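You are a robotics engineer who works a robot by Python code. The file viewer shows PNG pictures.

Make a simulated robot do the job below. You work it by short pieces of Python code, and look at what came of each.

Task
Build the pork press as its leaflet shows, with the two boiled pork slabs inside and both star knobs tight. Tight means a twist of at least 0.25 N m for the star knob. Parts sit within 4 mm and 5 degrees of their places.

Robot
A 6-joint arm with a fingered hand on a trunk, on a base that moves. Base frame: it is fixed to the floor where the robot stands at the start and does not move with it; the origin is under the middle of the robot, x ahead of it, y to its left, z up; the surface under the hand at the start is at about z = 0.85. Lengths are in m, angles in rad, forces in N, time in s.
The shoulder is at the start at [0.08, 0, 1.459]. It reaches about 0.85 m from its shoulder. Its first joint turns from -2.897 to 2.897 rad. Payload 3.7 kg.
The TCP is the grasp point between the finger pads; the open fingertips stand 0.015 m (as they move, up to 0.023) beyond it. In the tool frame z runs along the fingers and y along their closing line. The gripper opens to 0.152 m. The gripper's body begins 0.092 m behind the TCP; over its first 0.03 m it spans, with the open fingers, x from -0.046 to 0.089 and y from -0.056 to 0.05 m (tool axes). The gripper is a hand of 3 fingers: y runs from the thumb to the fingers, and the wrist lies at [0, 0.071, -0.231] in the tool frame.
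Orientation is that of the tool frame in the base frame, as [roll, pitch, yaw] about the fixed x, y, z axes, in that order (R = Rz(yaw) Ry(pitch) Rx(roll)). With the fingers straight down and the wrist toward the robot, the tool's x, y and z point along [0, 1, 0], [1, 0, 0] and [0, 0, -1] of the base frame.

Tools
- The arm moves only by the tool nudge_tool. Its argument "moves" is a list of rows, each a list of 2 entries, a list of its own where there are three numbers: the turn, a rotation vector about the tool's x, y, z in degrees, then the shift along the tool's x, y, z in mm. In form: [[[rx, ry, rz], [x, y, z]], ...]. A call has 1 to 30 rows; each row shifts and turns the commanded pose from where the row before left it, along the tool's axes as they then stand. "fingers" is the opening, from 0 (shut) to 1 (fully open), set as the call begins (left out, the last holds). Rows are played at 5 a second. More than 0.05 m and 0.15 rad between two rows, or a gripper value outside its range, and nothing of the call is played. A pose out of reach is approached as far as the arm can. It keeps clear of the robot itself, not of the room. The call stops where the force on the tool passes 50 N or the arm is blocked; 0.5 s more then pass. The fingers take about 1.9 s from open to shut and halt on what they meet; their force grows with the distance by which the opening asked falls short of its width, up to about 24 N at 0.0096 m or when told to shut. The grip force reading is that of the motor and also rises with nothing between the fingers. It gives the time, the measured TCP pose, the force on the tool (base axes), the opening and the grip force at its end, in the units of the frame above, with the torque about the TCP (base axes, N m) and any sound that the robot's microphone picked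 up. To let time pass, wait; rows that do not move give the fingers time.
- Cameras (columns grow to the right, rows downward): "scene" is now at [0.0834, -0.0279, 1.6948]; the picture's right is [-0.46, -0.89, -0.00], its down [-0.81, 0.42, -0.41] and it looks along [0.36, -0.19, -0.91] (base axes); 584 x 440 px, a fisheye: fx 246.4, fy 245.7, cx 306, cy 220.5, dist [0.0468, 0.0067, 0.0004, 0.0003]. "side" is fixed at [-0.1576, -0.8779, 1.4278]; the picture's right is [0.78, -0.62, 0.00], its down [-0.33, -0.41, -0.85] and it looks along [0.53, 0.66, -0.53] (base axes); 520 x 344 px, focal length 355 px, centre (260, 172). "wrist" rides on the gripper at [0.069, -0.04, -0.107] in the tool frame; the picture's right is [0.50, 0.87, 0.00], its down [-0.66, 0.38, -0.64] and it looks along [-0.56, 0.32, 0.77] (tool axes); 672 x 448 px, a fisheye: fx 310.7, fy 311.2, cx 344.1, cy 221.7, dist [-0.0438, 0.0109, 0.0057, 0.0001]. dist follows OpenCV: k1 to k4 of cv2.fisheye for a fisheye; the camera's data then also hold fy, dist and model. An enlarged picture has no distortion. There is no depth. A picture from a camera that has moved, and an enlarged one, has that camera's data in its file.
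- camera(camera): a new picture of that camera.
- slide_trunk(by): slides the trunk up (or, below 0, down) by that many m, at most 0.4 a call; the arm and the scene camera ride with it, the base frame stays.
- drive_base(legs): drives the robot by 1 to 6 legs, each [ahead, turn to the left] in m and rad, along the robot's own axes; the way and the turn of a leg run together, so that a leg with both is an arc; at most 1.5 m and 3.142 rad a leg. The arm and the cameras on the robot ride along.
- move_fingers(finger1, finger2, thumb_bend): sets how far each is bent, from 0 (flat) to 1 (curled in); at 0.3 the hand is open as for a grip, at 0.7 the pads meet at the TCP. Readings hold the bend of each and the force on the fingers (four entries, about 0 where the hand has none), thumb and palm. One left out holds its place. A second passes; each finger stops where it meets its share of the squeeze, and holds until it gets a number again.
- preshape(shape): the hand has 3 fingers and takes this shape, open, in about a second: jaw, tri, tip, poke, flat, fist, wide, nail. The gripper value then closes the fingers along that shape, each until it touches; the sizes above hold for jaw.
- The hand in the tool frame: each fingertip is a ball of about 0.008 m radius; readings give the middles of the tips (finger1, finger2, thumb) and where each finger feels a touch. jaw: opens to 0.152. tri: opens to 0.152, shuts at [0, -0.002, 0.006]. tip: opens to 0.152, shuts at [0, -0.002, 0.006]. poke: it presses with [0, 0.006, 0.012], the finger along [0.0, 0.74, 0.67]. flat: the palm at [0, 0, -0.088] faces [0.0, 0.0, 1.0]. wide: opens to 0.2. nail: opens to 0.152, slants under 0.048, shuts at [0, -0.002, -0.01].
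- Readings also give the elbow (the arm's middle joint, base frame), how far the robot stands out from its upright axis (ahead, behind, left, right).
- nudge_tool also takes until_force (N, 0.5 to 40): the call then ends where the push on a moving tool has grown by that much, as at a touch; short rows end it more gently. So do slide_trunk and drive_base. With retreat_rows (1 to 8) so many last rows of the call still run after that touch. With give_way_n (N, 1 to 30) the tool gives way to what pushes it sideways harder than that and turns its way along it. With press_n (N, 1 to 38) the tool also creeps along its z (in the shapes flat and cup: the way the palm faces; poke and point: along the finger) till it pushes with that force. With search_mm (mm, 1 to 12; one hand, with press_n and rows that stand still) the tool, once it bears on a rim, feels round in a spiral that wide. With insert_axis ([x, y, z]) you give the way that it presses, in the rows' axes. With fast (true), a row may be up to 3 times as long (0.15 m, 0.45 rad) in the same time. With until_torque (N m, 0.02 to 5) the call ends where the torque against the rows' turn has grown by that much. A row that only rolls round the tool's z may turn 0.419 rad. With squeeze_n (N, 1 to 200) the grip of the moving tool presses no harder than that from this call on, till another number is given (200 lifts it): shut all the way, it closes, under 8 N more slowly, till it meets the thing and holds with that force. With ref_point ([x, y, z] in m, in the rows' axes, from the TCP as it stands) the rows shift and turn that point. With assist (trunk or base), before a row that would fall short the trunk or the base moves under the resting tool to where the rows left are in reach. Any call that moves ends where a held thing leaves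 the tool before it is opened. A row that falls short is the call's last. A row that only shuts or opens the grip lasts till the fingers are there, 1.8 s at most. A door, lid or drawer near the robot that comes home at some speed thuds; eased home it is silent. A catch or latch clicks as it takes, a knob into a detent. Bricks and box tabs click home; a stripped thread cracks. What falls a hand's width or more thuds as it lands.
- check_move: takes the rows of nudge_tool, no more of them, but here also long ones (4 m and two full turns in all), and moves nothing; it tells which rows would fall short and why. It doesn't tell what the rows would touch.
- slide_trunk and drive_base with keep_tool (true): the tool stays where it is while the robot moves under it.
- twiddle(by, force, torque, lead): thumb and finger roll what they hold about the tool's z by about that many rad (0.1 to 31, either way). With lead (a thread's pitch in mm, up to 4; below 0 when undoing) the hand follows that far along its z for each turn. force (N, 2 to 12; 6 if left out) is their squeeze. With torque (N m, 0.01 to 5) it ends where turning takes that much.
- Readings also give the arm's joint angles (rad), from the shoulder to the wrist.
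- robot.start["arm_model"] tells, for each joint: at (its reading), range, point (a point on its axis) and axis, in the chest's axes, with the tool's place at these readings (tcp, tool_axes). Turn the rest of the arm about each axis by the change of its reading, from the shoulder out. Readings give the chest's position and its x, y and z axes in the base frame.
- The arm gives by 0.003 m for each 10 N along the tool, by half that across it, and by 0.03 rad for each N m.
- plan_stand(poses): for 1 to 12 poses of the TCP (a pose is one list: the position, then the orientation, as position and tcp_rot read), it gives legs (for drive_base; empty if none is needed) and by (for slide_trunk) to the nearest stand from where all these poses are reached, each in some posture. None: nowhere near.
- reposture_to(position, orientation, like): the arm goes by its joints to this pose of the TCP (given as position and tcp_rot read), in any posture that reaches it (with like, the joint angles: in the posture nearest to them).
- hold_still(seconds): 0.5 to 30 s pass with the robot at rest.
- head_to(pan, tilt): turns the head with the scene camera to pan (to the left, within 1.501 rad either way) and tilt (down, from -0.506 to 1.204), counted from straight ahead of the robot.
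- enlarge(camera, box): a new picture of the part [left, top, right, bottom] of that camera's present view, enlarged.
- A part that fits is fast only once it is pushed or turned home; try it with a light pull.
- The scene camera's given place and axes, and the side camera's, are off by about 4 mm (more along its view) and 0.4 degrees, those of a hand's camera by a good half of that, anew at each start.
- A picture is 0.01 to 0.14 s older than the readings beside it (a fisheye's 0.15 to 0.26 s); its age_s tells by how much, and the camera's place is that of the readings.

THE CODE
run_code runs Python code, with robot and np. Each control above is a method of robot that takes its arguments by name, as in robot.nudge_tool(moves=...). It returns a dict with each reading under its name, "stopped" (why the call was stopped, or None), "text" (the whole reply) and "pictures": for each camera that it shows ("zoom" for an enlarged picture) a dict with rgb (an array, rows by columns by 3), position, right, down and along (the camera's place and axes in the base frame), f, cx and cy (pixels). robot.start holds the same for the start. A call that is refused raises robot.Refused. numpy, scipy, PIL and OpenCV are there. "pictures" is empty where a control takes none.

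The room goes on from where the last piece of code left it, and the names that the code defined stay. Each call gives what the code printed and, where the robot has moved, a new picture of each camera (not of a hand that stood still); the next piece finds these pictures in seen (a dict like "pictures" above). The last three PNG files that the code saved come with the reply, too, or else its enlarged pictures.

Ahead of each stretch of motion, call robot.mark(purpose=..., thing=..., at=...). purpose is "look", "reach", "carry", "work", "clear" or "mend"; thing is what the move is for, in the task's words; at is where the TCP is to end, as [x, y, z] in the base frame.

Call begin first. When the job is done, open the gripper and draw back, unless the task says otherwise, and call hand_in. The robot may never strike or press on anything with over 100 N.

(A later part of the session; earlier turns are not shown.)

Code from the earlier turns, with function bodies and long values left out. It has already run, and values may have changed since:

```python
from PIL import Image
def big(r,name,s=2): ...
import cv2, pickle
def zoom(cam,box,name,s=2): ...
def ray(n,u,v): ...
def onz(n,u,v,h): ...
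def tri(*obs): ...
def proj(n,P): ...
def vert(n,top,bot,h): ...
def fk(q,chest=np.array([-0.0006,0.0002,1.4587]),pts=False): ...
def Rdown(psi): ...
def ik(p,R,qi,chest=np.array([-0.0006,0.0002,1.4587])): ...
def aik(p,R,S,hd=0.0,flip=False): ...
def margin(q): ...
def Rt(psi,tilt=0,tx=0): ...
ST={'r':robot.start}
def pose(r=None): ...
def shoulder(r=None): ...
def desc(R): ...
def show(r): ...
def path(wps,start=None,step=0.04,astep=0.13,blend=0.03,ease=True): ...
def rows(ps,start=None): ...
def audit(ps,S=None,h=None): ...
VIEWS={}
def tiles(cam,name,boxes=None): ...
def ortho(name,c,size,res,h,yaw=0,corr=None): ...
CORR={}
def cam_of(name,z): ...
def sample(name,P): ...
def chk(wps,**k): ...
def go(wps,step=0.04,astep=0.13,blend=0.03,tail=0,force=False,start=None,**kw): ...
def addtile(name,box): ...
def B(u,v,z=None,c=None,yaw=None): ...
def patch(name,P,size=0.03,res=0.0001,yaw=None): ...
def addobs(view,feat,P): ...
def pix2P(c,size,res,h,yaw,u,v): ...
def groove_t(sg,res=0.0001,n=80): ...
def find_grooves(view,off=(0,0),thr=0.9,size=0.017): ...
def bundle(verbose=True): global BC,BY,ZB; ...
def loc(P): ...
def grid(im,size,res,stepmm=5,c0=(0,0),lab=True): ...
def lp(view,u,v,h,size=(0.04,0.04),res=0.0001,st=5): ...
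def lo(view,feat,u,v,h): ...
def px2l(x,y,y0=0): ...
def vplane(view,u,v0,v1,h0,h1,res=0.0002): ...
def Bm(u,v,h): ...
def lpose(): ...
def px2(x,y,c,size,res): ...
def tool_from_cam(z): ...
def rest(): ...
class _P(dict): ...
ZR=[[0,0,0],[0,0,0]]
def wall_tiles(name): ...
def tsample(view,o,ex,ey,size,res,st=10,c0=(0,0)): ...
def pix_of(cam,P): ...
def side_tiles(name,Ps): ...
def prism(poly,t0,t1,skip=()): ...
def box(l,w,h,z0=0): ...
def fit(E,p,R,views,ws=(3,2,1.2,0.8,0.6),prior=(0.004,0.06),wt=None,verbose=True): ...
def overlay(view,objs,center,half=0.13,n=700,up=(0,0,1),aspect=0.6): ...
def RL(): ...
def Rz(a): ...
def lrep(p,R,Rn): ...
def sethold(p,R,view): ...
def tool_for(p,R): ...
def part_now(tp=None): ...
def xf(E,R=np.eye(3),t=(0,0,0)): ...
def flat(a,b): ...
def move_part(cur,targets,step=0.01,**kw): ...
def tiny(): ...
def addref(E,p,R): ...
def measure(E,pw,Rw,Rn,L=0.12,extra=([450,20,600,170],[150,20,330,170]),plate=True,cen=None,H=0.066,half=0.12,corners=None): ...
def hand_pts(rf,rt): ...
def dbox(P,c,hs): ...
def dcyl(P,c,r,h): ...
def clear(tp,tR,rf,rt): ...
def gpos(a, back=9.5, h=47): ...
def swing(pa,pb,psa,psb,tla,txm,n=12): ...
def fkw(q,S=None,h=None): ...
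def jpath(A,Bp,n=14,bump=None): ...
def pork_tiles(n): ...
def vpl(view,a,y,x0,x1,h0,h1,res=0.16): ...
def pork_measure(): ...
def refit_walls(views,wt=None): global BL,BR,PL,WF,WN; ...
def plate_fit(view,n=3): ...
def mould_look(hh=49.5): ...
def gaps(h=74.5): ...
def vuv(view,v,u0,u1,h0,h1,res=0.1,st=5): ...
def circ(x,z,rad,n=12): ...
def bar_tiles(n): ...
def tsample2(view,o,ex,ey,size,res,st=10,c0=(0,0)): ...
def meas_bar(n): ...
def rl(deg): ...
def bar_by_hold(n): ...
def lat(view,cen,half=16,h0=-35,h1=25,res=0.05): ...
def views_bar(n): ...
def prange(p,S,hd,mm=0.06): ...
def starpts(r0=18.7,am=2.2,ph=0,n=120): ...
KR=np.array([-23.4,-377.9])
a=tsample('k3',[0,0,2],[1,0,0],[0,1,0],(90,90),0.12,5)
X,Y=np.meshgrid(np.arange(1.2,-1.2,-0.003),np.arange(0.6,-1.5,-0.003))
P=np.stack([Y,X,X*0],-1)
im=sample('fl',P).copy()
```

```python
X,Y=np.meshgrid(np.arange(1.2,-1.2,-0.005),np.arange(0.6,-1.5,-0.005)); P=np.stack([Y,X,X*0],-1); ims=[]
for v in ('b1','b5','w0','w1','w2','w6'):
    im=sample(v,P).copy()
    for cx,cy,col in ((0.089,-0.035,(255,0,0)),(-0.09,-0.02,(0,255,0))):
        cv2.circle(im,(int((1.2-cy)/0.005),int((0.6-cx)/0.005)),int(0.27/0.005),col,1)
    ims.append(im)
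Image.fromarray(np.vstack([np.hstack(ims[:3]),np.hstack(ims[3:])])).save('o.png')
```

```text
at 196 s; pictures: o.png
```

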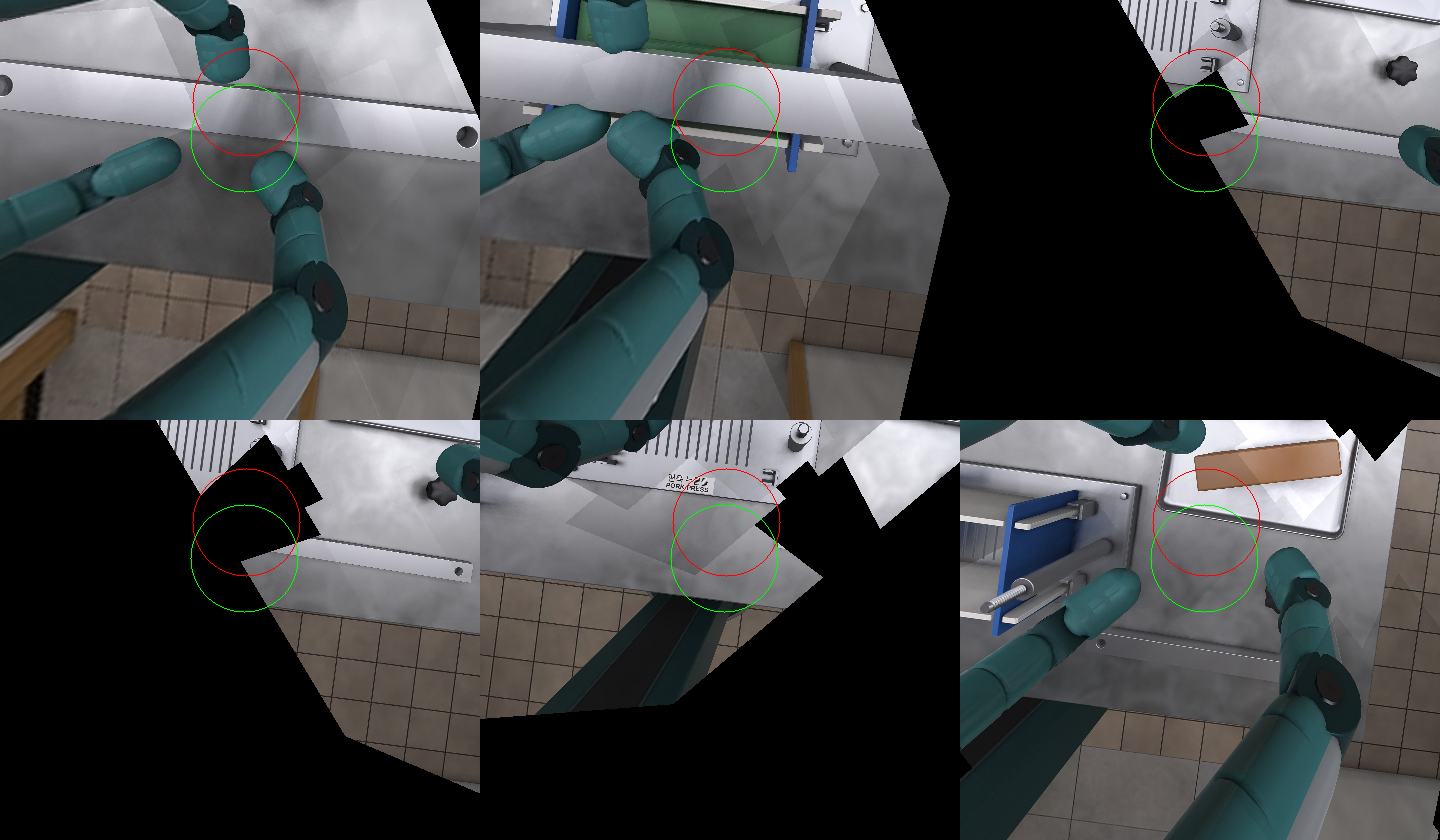

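```python
robot.mark(purpose='carry',thing='star knob',at=Bm(0,-138,143).tolist())
r=show(robot.slide_trunk(by=0.042))
print(r['trunk travel left (down, up)'])
tp,tR=rest()
r=go([(Bm(-18,-350,120),Rt(160)),(Bm(-10,-240,165),Rt(186))],start=(tp,tR),step=0.032,astep=0.14)
r=show(robot.drive_base(legs=[[-0.18,0]],keep_tool=True))
S,hd=shoulder(); print(S,hd,r['robot x, y, heading']); rest()
for sg in (-1,1):
    for h in (143,130):
        p=Bm(0,sg*138,h); print('post',sg,'r',np.hypot(*(p-S)[:2]).round(3),'az',np.degrees(np.arctan2(p[1]-S[1],p[0]-S[0])).round(1),prange(p,S,hd))
```

```text
t 197.1 stop None p [ 0.3246 -0.558   0.9244] psi 146.59 tilt [0.15 0.17 0.  ] F [-0.7, 0.0, 0.3] T [0.0, -0.01, 0.01] gap 0.0367 grip 11.9
   q [1.286, 0.621, 0.0, 0.848, 0.567, -1.012, 2.159] chest [0.0903, -0.0387, 1.472] ff [10.3, 8.5, 0.0, 0.0, 10.2, 0.0] tips [[0.0244, 0.0142, 0.0067], [-0.0208, 0.0115, 0.0066], [-0.0008, -0.0262, 0.0064]]
[-0.834, 0.006]
   rest local [ -22.4 -379.5   65.4] dpsi -26.04 tilt [0.01 0.09 0.  ]
t 199.1 stop None p [ 0.3558 -0.4211  1.0227] psi -174.00 tilt [-0.15 -0.11  0.  ] F [-1.2, 0.3, 0.3] T [0.0, 0.02, 0.02] gap 0.0361 grip 11.6
   q [1.192, 0.36, 0.0, 1.686, 0.707, -1.817, 2.025] chest [0.0901, -0.0385, 1.472] ff [11.4, 9.4, 0.0, 0.1, 12.2, 0.0] tips [[0.0244, 0.0142, 0.0067], [-0.0201, 0.0122, 0.0049], [-0.0008, -0.0262, 0.0064]]
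   err mm [0.5 1.9 0.2] deg [0.1  0.16 0.  ] rows 7
t 203.9 stop None p [ 0.3587 -0.4216  1.0225] psi -174.11 tilt [-0.15 -0.06  0.  ] F [0.0, 0.0, -0.4] T [-0.02, 0.0, 0.01] gap 0.0361 grip 11.0
   q [0.85, 0.653, 0.0, 1.168, 0.59, -1.445, 2.145] chest [-0.0876, -0.0216, 1.4722] ff [12.0, 7.7, 0.0, 0.0, 12.1, 0.0] tips [[0.0228, 0.0135, 0.006], [-0.0212, 0.012, 0.0063], [-0.0008, -0.0262, 0.0064]]
[-0.0079 -0.0282  1.4722] -0.082 [-0.0905, -0.022, -0.082]
   rest local [  -8.2 -237.6  164.4] dpsi 13.13 tilt [-0.22 -0.29  0.  ]
post -1 r 0.486 az -37.4 [(-108, -12), (12, 108)]
post -1 r 0.486 az -37.4 [(-114, -12), (12, 114)]
post 1 r 0.422 az -2.9 [(-90, -12), (12, 90)]
post 1 r 0.422 az -2.9 [(-93, -12), (12, 93)]
at 204 s; pictures: scene, wrist, side
```

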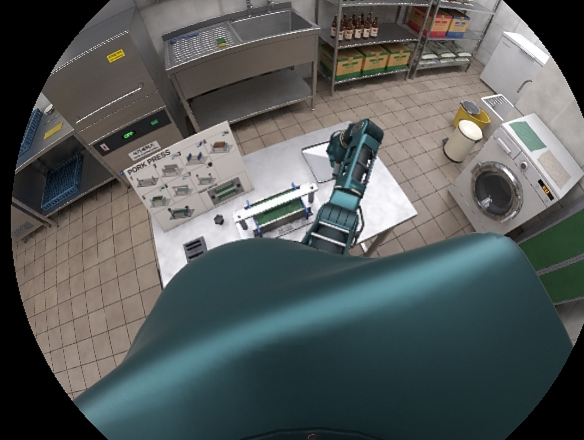

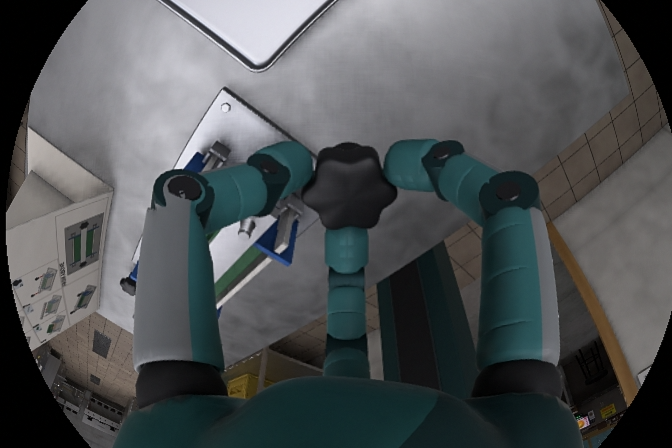

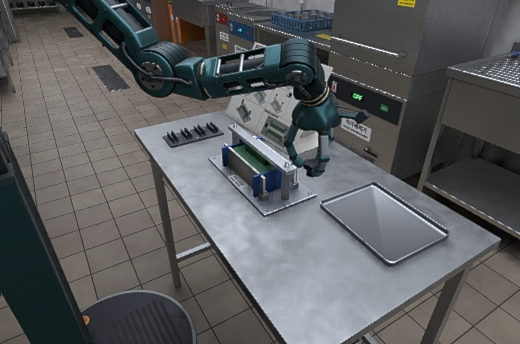

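```python
tiles('wrist','k4',[[280,125,415,260],[180,70,320,200],[170,170,320,330],[60,0,620,340]])
plate_fit('k4')
c0=np.array(VIEWS['k4']['tiles'][0]['position']); c1,_=cam_of('k4',VIEWS['k4']['tiles'][0]); print('cam corr local',(RL().T@(c1-c0)*1000).round(1))
CORR.pop('@k4')
side_tiles('k4s',[Bm(-8+u,-238+v,h) for u in (-25,25) for v in (-25,25) for h in (125,175)])
a=tsample('k4',[0,0,2],[1,0,0],[0,1,0],(70,70),0.1,5)
Image.fromarray(np.hstack([a,lat('k4s',ST['rest'][0],half=35,h0=-50,h1=20,res=0.1)])).save('o.png')
```

```text
k4 4 tiles 8.1s
   fit {'k4': (356, 0.17)}
   part local [-0.9  0.7  2.3] rot about u,v,z [ 0.56  0.49 -0.24]
cam corr local [-0.6  5.5  0.8]
k4s 1 tiles 1.0s
ex local [ 0.76 -0.65  0.  ]
at 204 s; pictures: o.png
```

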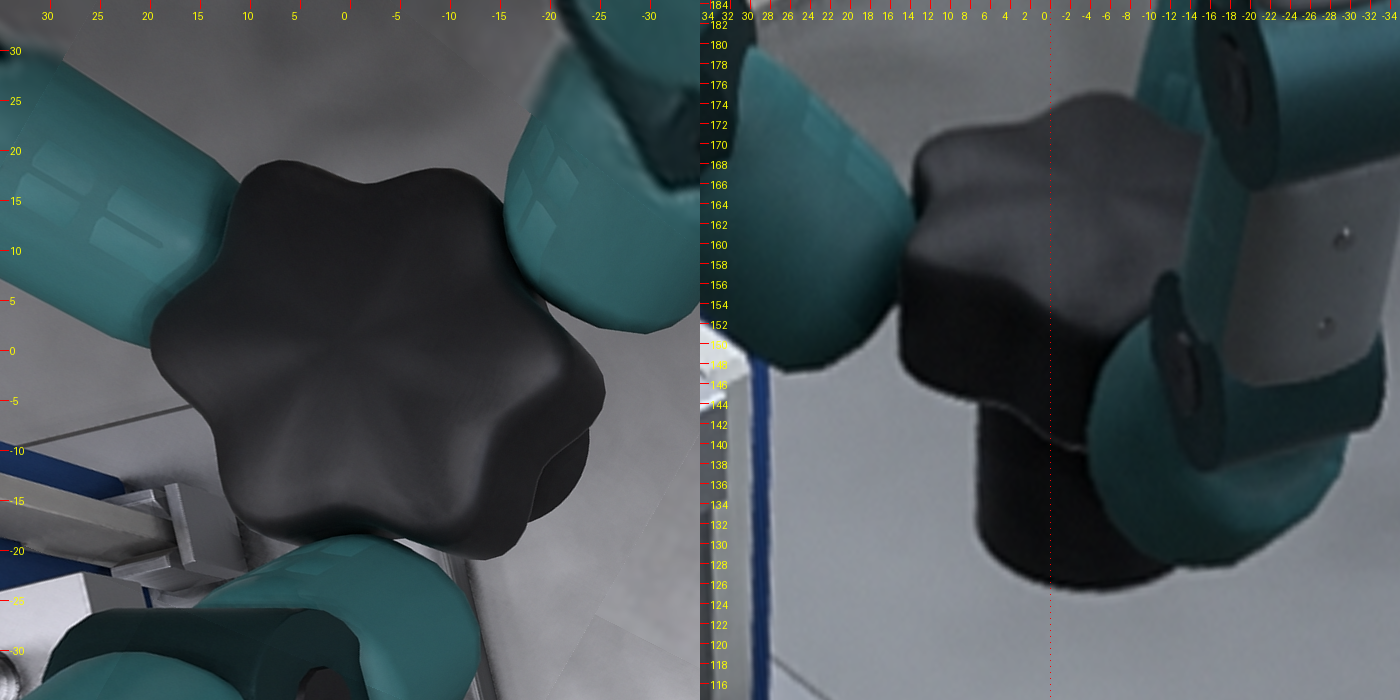

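```python
wp=[(Bm(-3,-165,166),Rt(230)),(Bm(-1,-138,155),Rt(244))]
audit(path(wp,start=ST['rest'],step=0.015,astep=0.12))
r=go(wp,start=ST['rest'],step=0.015,astep=0.12,blend=0.01,tail=1)
rest()
tiles('wrist','k5',[[280,110,415,245],[290,20,420,150],[200,0,350,150],[200,130,350,280],[350,130,500,280],[350,0,500,150],[60,0,620,340]])
side_tiles('k5s',[Bm(u,-138+v,h) for u in (-15,15) for v in (-15,15) for h in (85,155)])
a=tsample('k5',[0,0,2],[1,0,0],[0,1,0],(90,90),0.12,5)
Image.fromarray(np.hstack([a,lat('k5s',Bm(0,-138,112),half=35,h0=-30,h1=60,res=0.12)])).save('o.png')
```

```text
[ 0.358 -0.416  1.022] -171 [ 0.85  0.66  1.16  0.61 -1.47  2.1 ] 0.53
[ 0.361 -0.405  1.022] -165 [ 0.84  0.66  1.16  0.64 -1.53  2.02] 0.48
[ 0.363 -0.395  1.023] -158 [ 0.83  0.66  1.16  0.67 -1.59  1.94] 0.42
[ 0.365 -0.384  1.023] -152 [ 0.82  0.66  1.16  0.69 -1.65  1.86] 0.36
[ 0.367 -0.374  1.023] -145 [ 0.8   0.66  1.15  0.7  -1.71  1.79] 0.30
[ 0.369 -0.363  1.023] -139 [ 0.79  0.67  1.14  0.71 -1.76  1.71] 0.24
[ 0.371 -0.352  1.021] -132 [ 0.77  0.67  1.13  0.72 -1.82  1.64] 0.19
[ 0.374 -0.341  1.019] -126 [ 0.75  0.67  1.12  0.72 -1.87  1.56] 0.14
[ 0.376 -0.329  1.015] -119 [ 0.72  0.67  1.1   0.71 -1.91  1.48] 0.09
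[ 0.377 -0.323  1.013] -116 [ 0.71  0.67  1.09  0.71 -1.93  1.44] 0.07
t 206.6 stop None p [ 0.3782 -0.3218  1.0135] psi -115.90 tilt [-0.15 -0.    0.  ] F [-0.3, -0.1, -0.7] T [-0.02, -0.01, -0.01] gap 0.036 grip 11.5
   q [0.702, 0.672, 0.0, 1.096, 0.705, -1.936, 1.442] chest [-0.0879, -0.0216, 1.4722] ff [12.3, 7.3, 0.1, 0.0, 12.0, 0.0] tips [[0.0228, 0.0128, 0.0058], [-0.0212, 0.012, 0.0063], [-0.0008, -0.0262, 0.0064]]
   err mm [1.  1.2 1. ] deg [-0.13  0.06  0.1 ] rows 11
   rest local [   0.6 -137.5  156. ] dpsi -18.68 tilt [-0.17 -0.1   0.  ]
k5 7 tiles 13.6s
k5s 1 tiles 0.7s
ex local [ 0.8 -0.6  0. ]
at 207 s; pictures: scene, wrist, side, o.png
```

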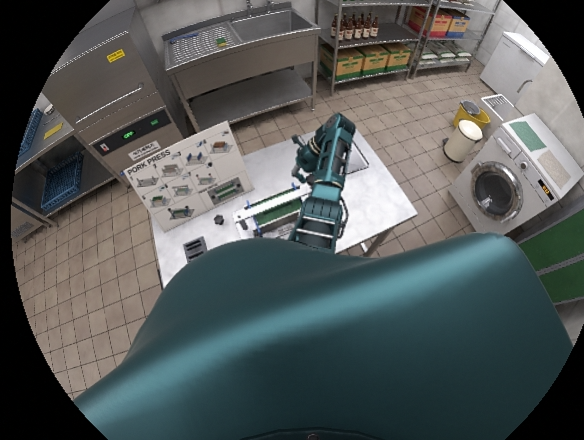

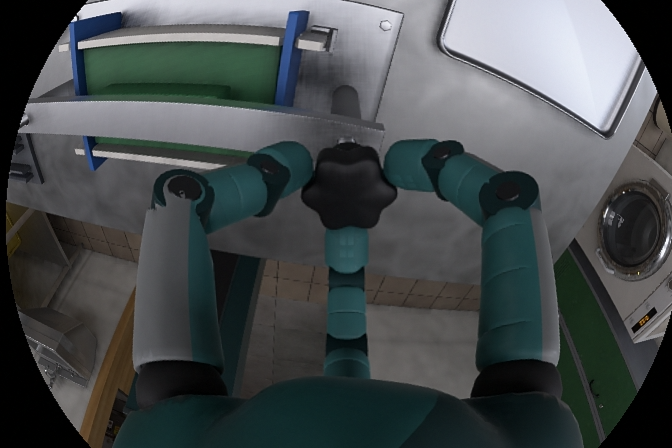

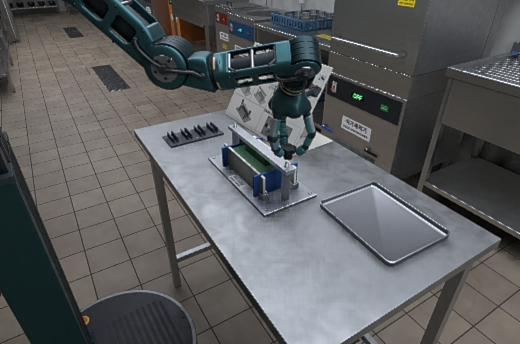

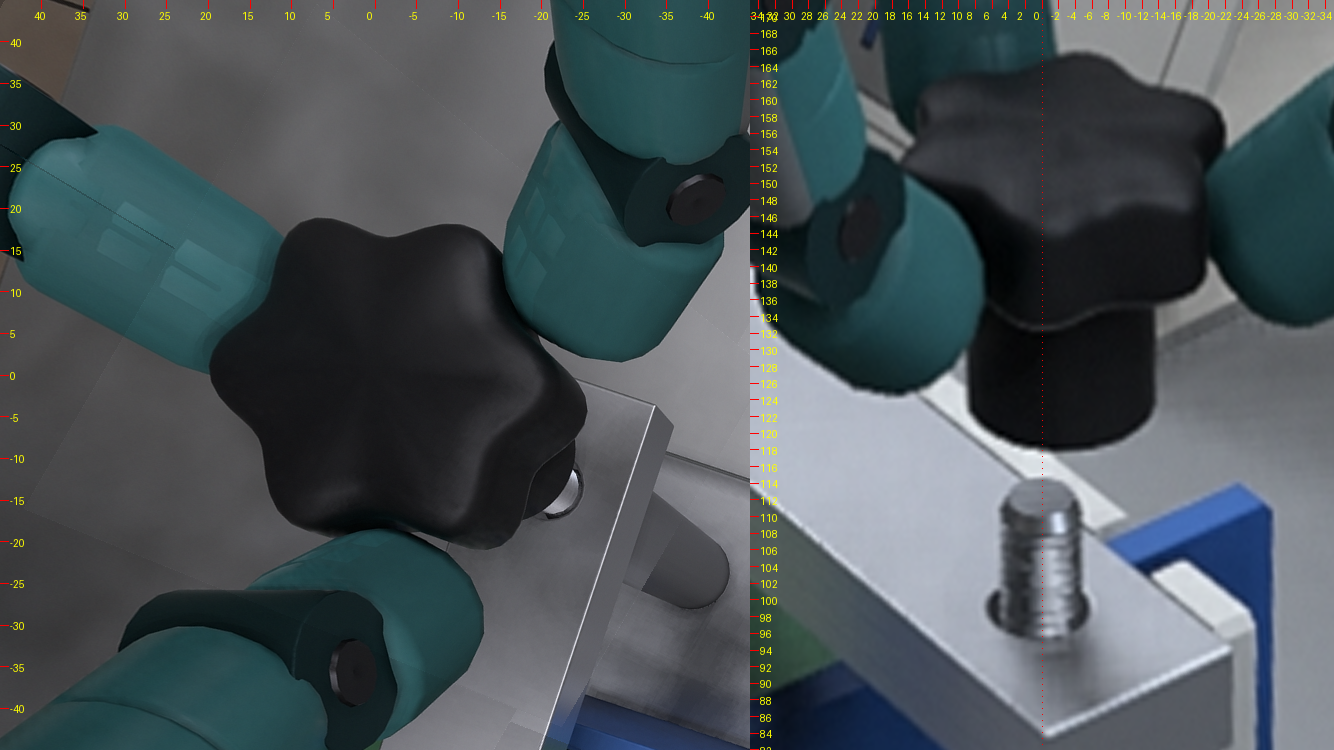

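```python
plate_fit('k5')
c0=np.array(VIEWS['k5']['tiles'][0]['position']); c1,_=cam_of('k5',VIEWS['k5']['tiles'][0]); print('cam corr local',(RL().T@(c1-c0)*1000).round(1),loc(c1))
Image.fromarray(lat('k5',Bm(0,-138,112),half=32,h0=-130,h1=90,res=0.16)).save('o.png')
Image.fromarray(lat('k5',Bm(0,-138,112),half=26,h0=-30,h1=40,res=0.06)).save('a.png')
```

```text
fit {'k5': (485, 0.16)}
   part local [-0.4 -0.3  1.2] rot about u,v,z [ 0.11 -0.12  0.06]
cam corr local [-2.3  2.1 -1.3] [  77.0394 -119.4224  260.9408]
ex local [-0.23  0.97  0.  ]
ex local [-0.23  0.97  0.  ]
at 207 s; pictures: o.png, a.png
```

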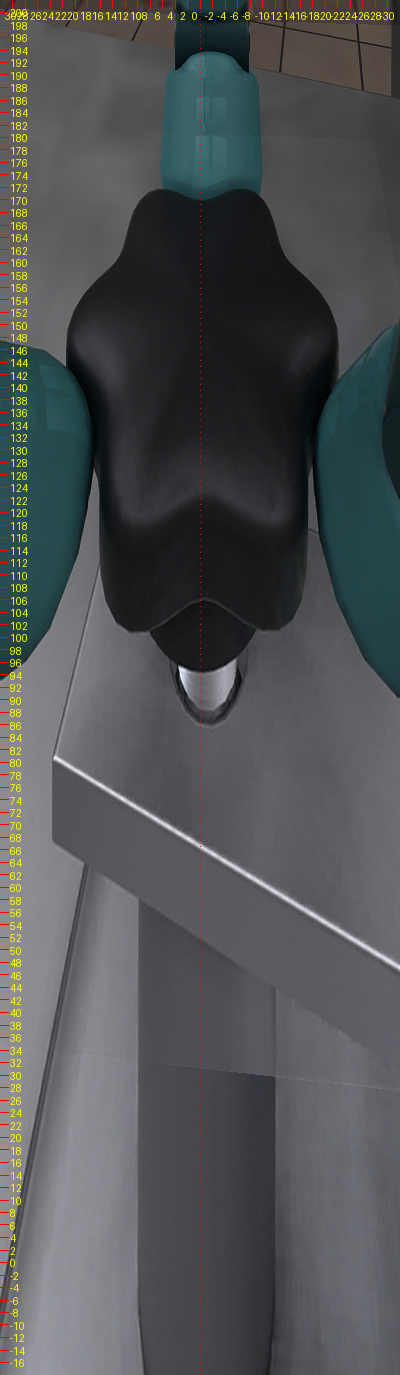

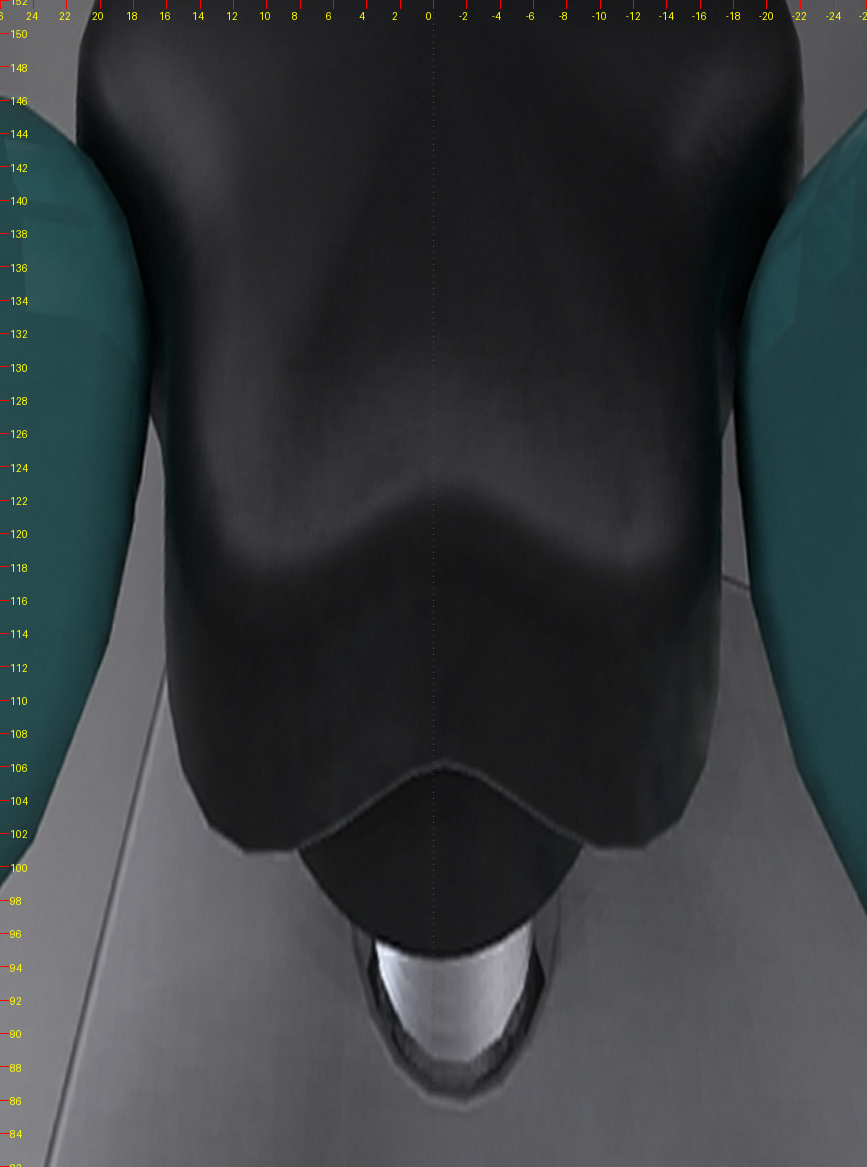

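```python
def lmove(d,n=5,tail=1,**kw):
    dd=ST['rest'][1].T@RL()@np.array(d,float)
    return show(robot.nudge_tool(moves=[[[0,0,0],(dd/n).tolist()]]*n+[ZR]*tail,**kw))
def knob_views(n,sg,pf=False):
    rest(); tiles('wrist',n,[[280,110,415,245],[290,20,420,150]]+([[200,0,350,150],[200,130,350,280],[350,130,500,280],[350,0,500,150],[60,0,620,340]] if pf else []))
    side_tiles(n+'s',[Bm(u,sg*138+v,h) for u in (-15,15) for v in (-15,15) for h in (85,155)])
    if pf: plate_fit(n)
    Image.fromarray(np.hstack([lat(n,Bm(0,sg*138,112),half=26,h0=-45,h1=35,res=0.08),lat(n+'s',Bm(0,sg*138,112),half=26,h0=-25,h1=55,res=0.08)])).save('o.png')
r=lmove([-2.7,0,-6.5],n=6)
knob_views('k6',-1)
```

```text
t 208.5 stop None p [ 0.3748 -0.3224  1.0072] psi -116.01 tilt [-0.15  0.   -0.  ] F [-0.3, 0.7, 0.0] T [-0.02, -0.02, -0.02] gap 0.0352 grip 11.9
   q [0.709, 0.661, 0.0, 1.089, 0.702, -1.927, 1.426] chest [-0.0878, -0.0216, 1.4722] ff [12.4, 6.6, 0.0, 0.1, 12.2, 0.0] tips [[0.0228, 0.0128, 0.0058], [-0.0212, 0.012, 0.0063], [-0.0008, -0.0262, 0.0064]]
   rest local [  -4.1 -138.3  150.2] dpsi -18.60 tilt [-0.17 -0.18  0.  ]
k6 2 tiles 3.9s
k6s 1 tiles 0.7s
ex local [-0.23  0.97  0.  ]
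ex local [ 0.8 -0.6  0. ]
at 209 s; pictures: scene, wrist, side, o.png
```

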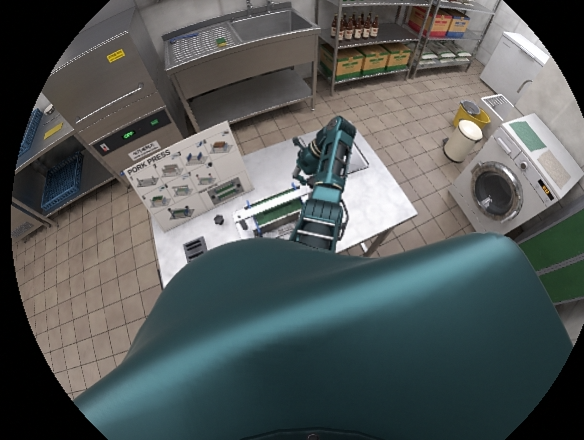

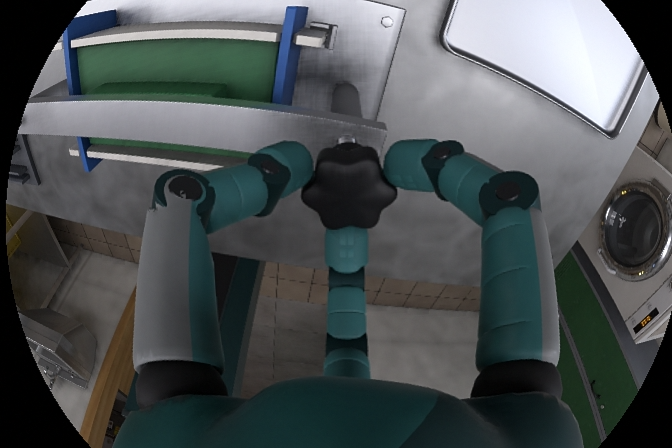

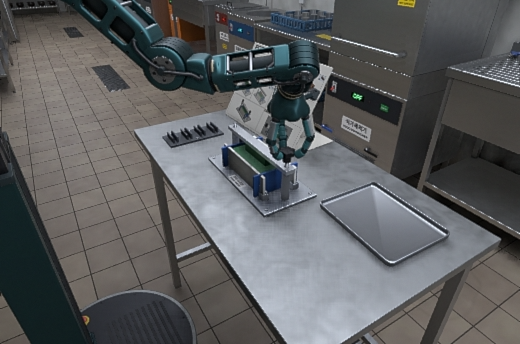

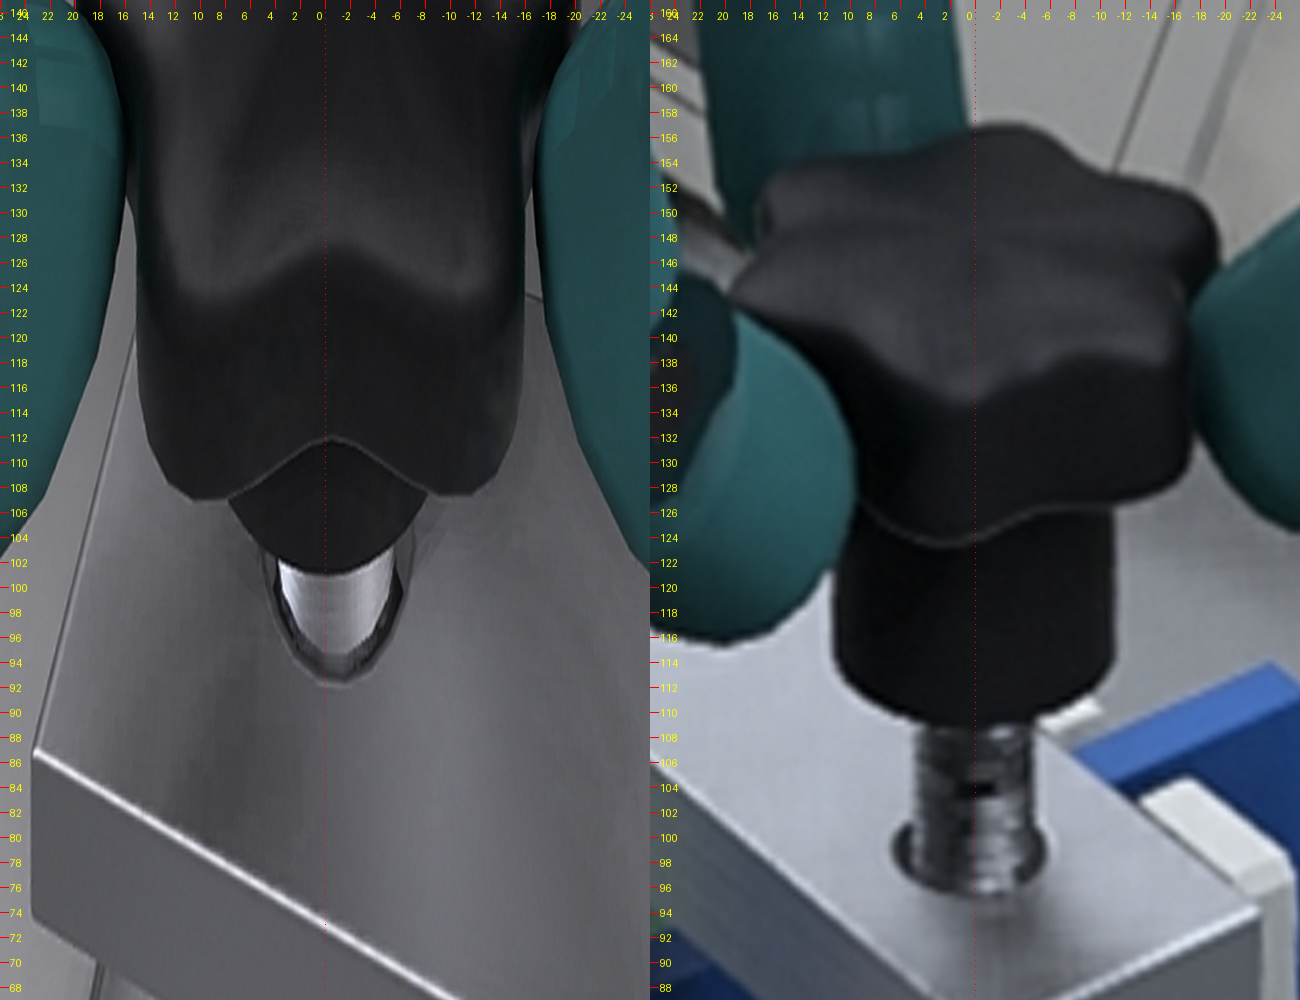

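```python
r=show(robot.slide_trunk(by=-0.010,until_force=3))
knob_views('k7',-1)
```

```text
t 209.9 stop None p [ 0.3757 -0.321   0.9974] psi -116.01 tilt [-0.15  0.   -0.  ] F [-0.1, 1.5, 0.0] T [0.04, -0.05, 0.01] gap 0.0358 grip 11.3
   q [0.707, 0.661, 0.0, 1.086, 0.702, -1.923, 1.424] chest [-0.0875, -0.0223, 1.4635] ff [12.7, 6.6, 0.1, 0.0, 12.9, 0.1] tips [[0.0228, 0.0128, 0.0058], [-0.0212, 0.012, 0.0063], [-0.0008, -0.0262, 0.0064]]
   rest local [  -4.1 -136.9  139.6] dpsi -18.75 tilt [-0.16 -0.17  0.  ]
k7 2 tiles 4.0s
k7s 1 tiles 0.8s
ex local [-0.25  0.97  0.  ]
ex local [ 0.8 -0.6  0. ]
at 210 s; pictures: scene, wrist, side, o.png
```

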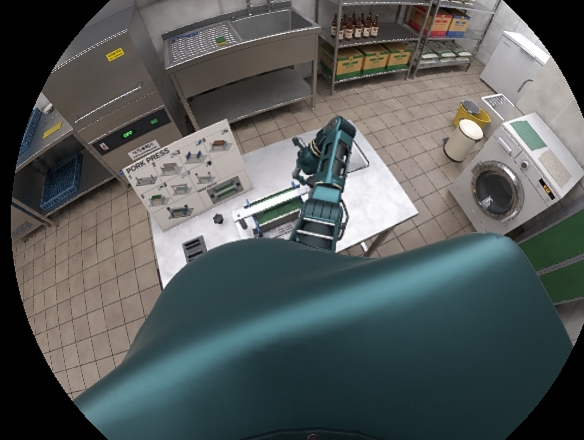

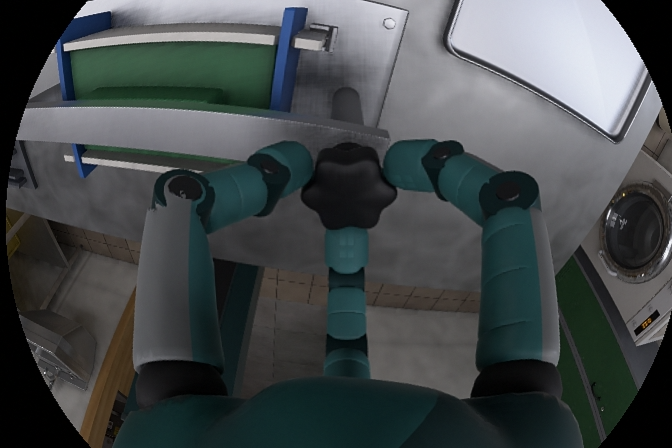

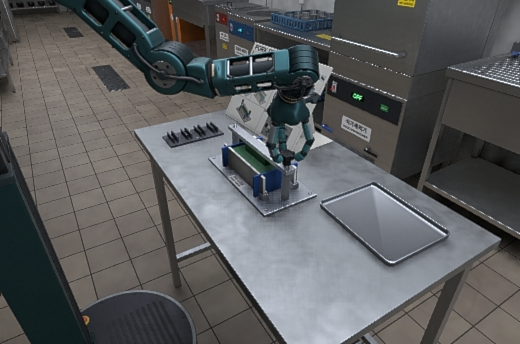

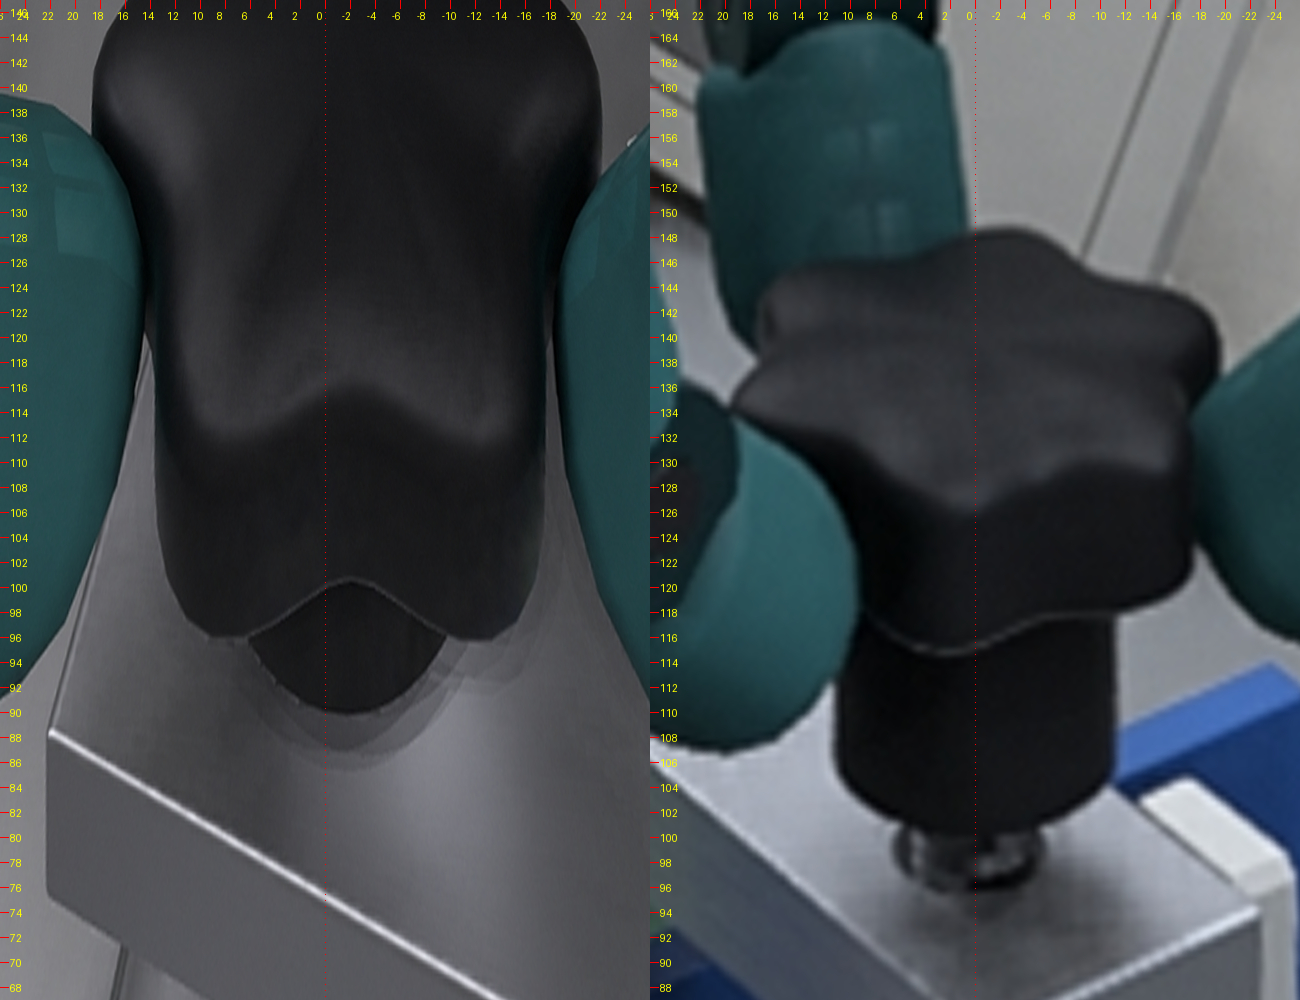

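```python
r=show(robot.slide_trunk(by=-0.008,until_force=3))
knob_views('k8',-1); print(r["joints allow a turn about the tool's z of"])
```

```text
t 210.9 stop the force on the tool changed by as much as was asked; the commanded pose is now the measured one p [ 0.3758 -0.321   0.9957] psi -116.01 tilt [-0.15  0.06 -0.  ] F [0.1, 1.6, 0.4] T [0.04, -0.04, -0.03] gap 0.0363 grip 12.4
   q [0.707, 0.661, 0.0, 1.096, 0.703, -1.929, 1.433] chest [-0.0882, -0.0211, 1.4601] ff [13.9, 7.3, 0.0, 0.0, 14.1, 0.1] tips [[0.0228, 0.0128, 0.0058], [-0.0212, 0.012, 0.0063], [-0.0008, -0.0262, 0.0064]]
   rest local [  -2.4 -136.1  137.4] dpsi -18.68 tilt [-0.14 -0.09  0.  ]
k8 2 tiles 4.1s
k8s 1 tiles 0.7s
ex local [-0.25  0.97  0.  ]
ex local [ 0.8 -0.6  0. ]
Traceback (most recent call last):
  File "code132", line 2, in <module>
    knob_views('k8',-1); print(r["joints allow a turn about the tool's z of"])
                               ~^^^^^^^^^^^^^^^^^^^^^^^^^^^^^^^^^^^^^^^^^^^^^
KeyError: "joints allow a turn about the tool's z of"
at 211 s; pictures: scene, wrist, side, o.png
```

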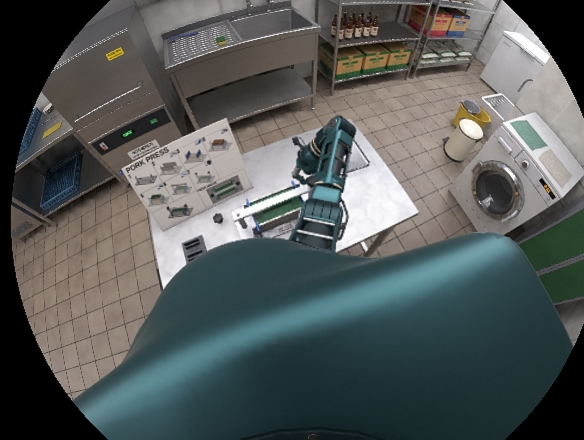

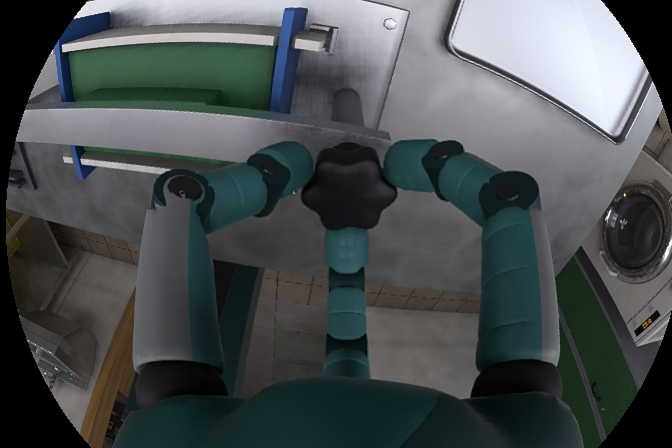

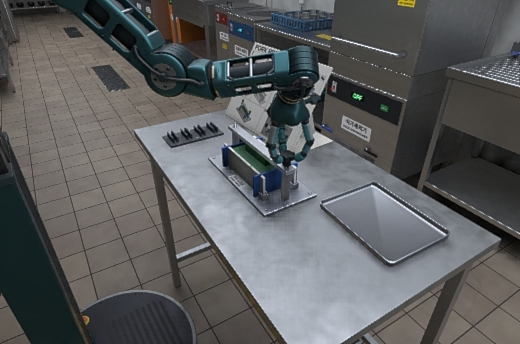

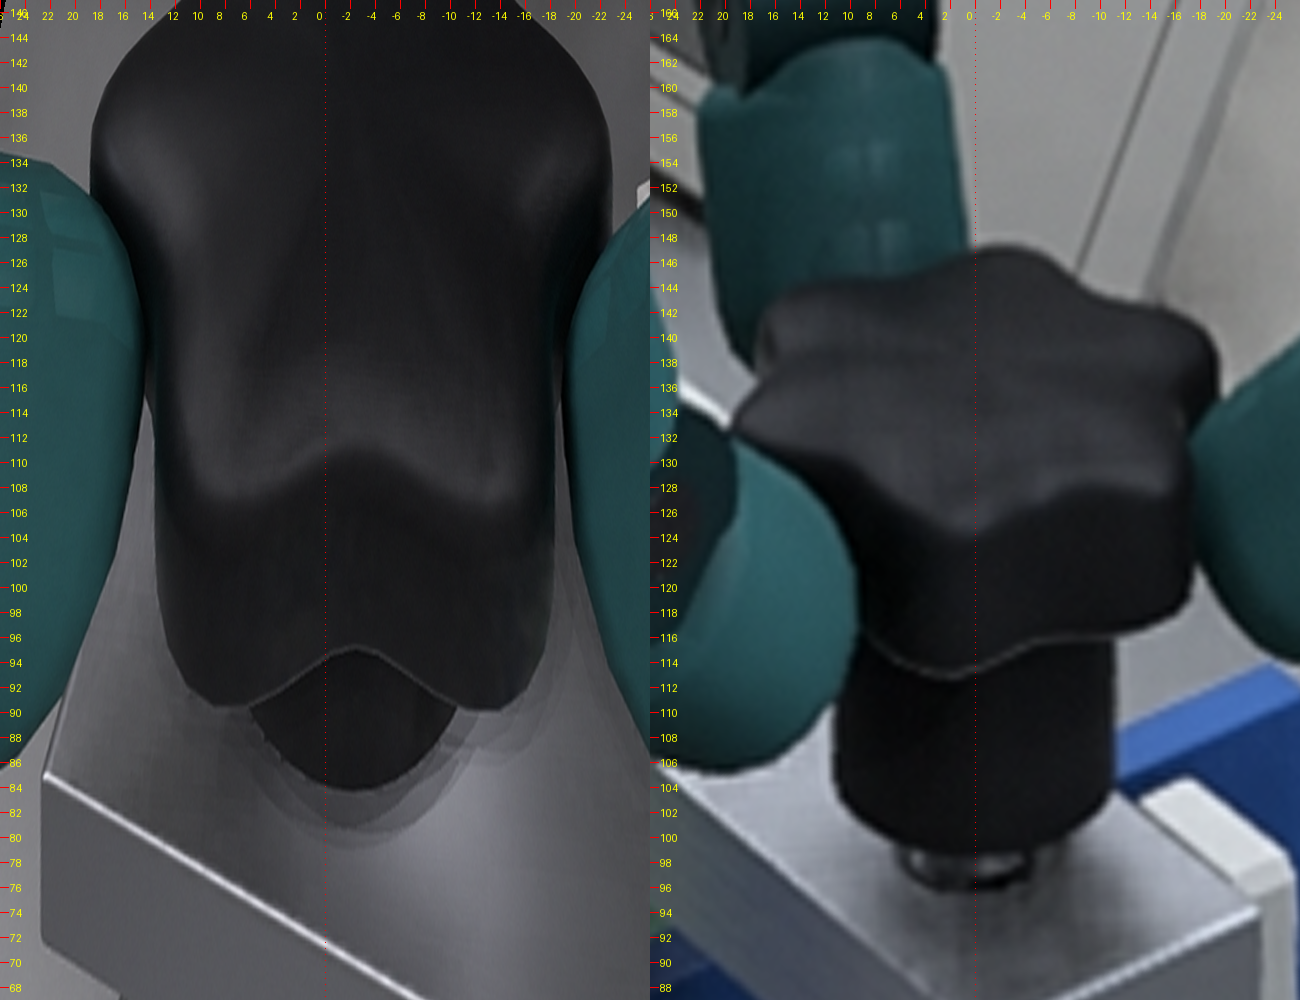

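```python
robot.mark(purpose='work',thing='star knob',at=Bm(0,-138,131).tolist())
rw=[[[0,0,a],[0,0,0]] for a in [5]+[9.5]*8+[5]]
print(robot.check_move(moves=rw)['text'][:200])
r=show(robot.nudge_tool(moves=rw,press_n=3,until_torque=0.2,ref_point=[0.0009,0.0004,0.0]))
knob_views('k9',-1); print(r['text'])
```

```text
every row is in reach
fingertips at the last pose, as now bent (base frame): [[0.355, -0.338, 0.989], [0.372, -0.297, 0.989], [0.399, -0.331, 0.989]]
t 213.5 stop None p [ 0.3787 -0.3207  0.9947] psi 158.04 tilt [ 0.03 -0.    0.  ] F [3.7, 2.4, 2.4] T [-0.04, -0.04, 0.07] gap 0.0363 grip 16.5
   q [0.609, 0.384, 0.0, 1.581, 0.208, -1.295, 2.845] chest [-0.0865, -0.021, 1.4607] ff [15.2, 10.4, 0.1, 0.0, 17.1, 0.0] tips [[0.023, 0.013, 0.0045], [-0.0202, 0.0125, 0.0052], [-0.0002, -0.025, 0.006]]
   rest local [  -0.8 -135.6  137.9] dpsi -14.67 tilt [ 0.09 -0.05 -0.  ]
k9 2 tiles 4.7s
k9s 1 tiles 0.7s
ex local [0.96 0.28 0.  ]
ex local [ 0.8 -0.6  0. ]
clock: 213.5
position: [0.3787, -0.3207, 0.9947]
tcp_rot: [-3.141, 0.0, -1.954]
ft_force: [3.7, 2.4, 2.4]
ft_torque: [-0.04, -0.04, 0.07]
finger_gap: 0.0363
grasp_force: 16.5
shape: tip
bend: [0.61, 0.62, 0.6]
finger forces: [15.2, 10.4, 0.1, 0.0, 17.1, 0.0]
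fingertips: [[0.023, 0.013, 0.0045], [-0.0202, 0.0125, 0.0052], [-0.0002, -0.025, 0.006]]
touch: [[0.0195, 0.0088, 0.0058], [-0.0147, 0.0113, 0.0054], [0.0, -0.0205, 0.0054]]
joint angles: [0.609, 0.384, 0.0, 1.581, 0.208, -1.295, 2.845]
elbow: [0.1175, -0.1324, 1.1572]
joints allow a turn about the tool's z of: [0.0, -1.745]
trunk travel left (down, up): [-0.823, 0.017]
robot x, y, heading: [-0.0904, -0.022, -0.082]
stands out: [0.559, 0.268, 0.304, 0.365]
chest position: [-0.0865, -0.021, 1.4607]
chest axes: [[0.9965, -0.084, -0.0004], [0.084, 0.9965, -0.0007], [0.0005, 0.0006, 1.0]]
head pan, tilt: [-0.476, 1.15]
at 213 s; pictures: scene, wrist, side, o.png
```

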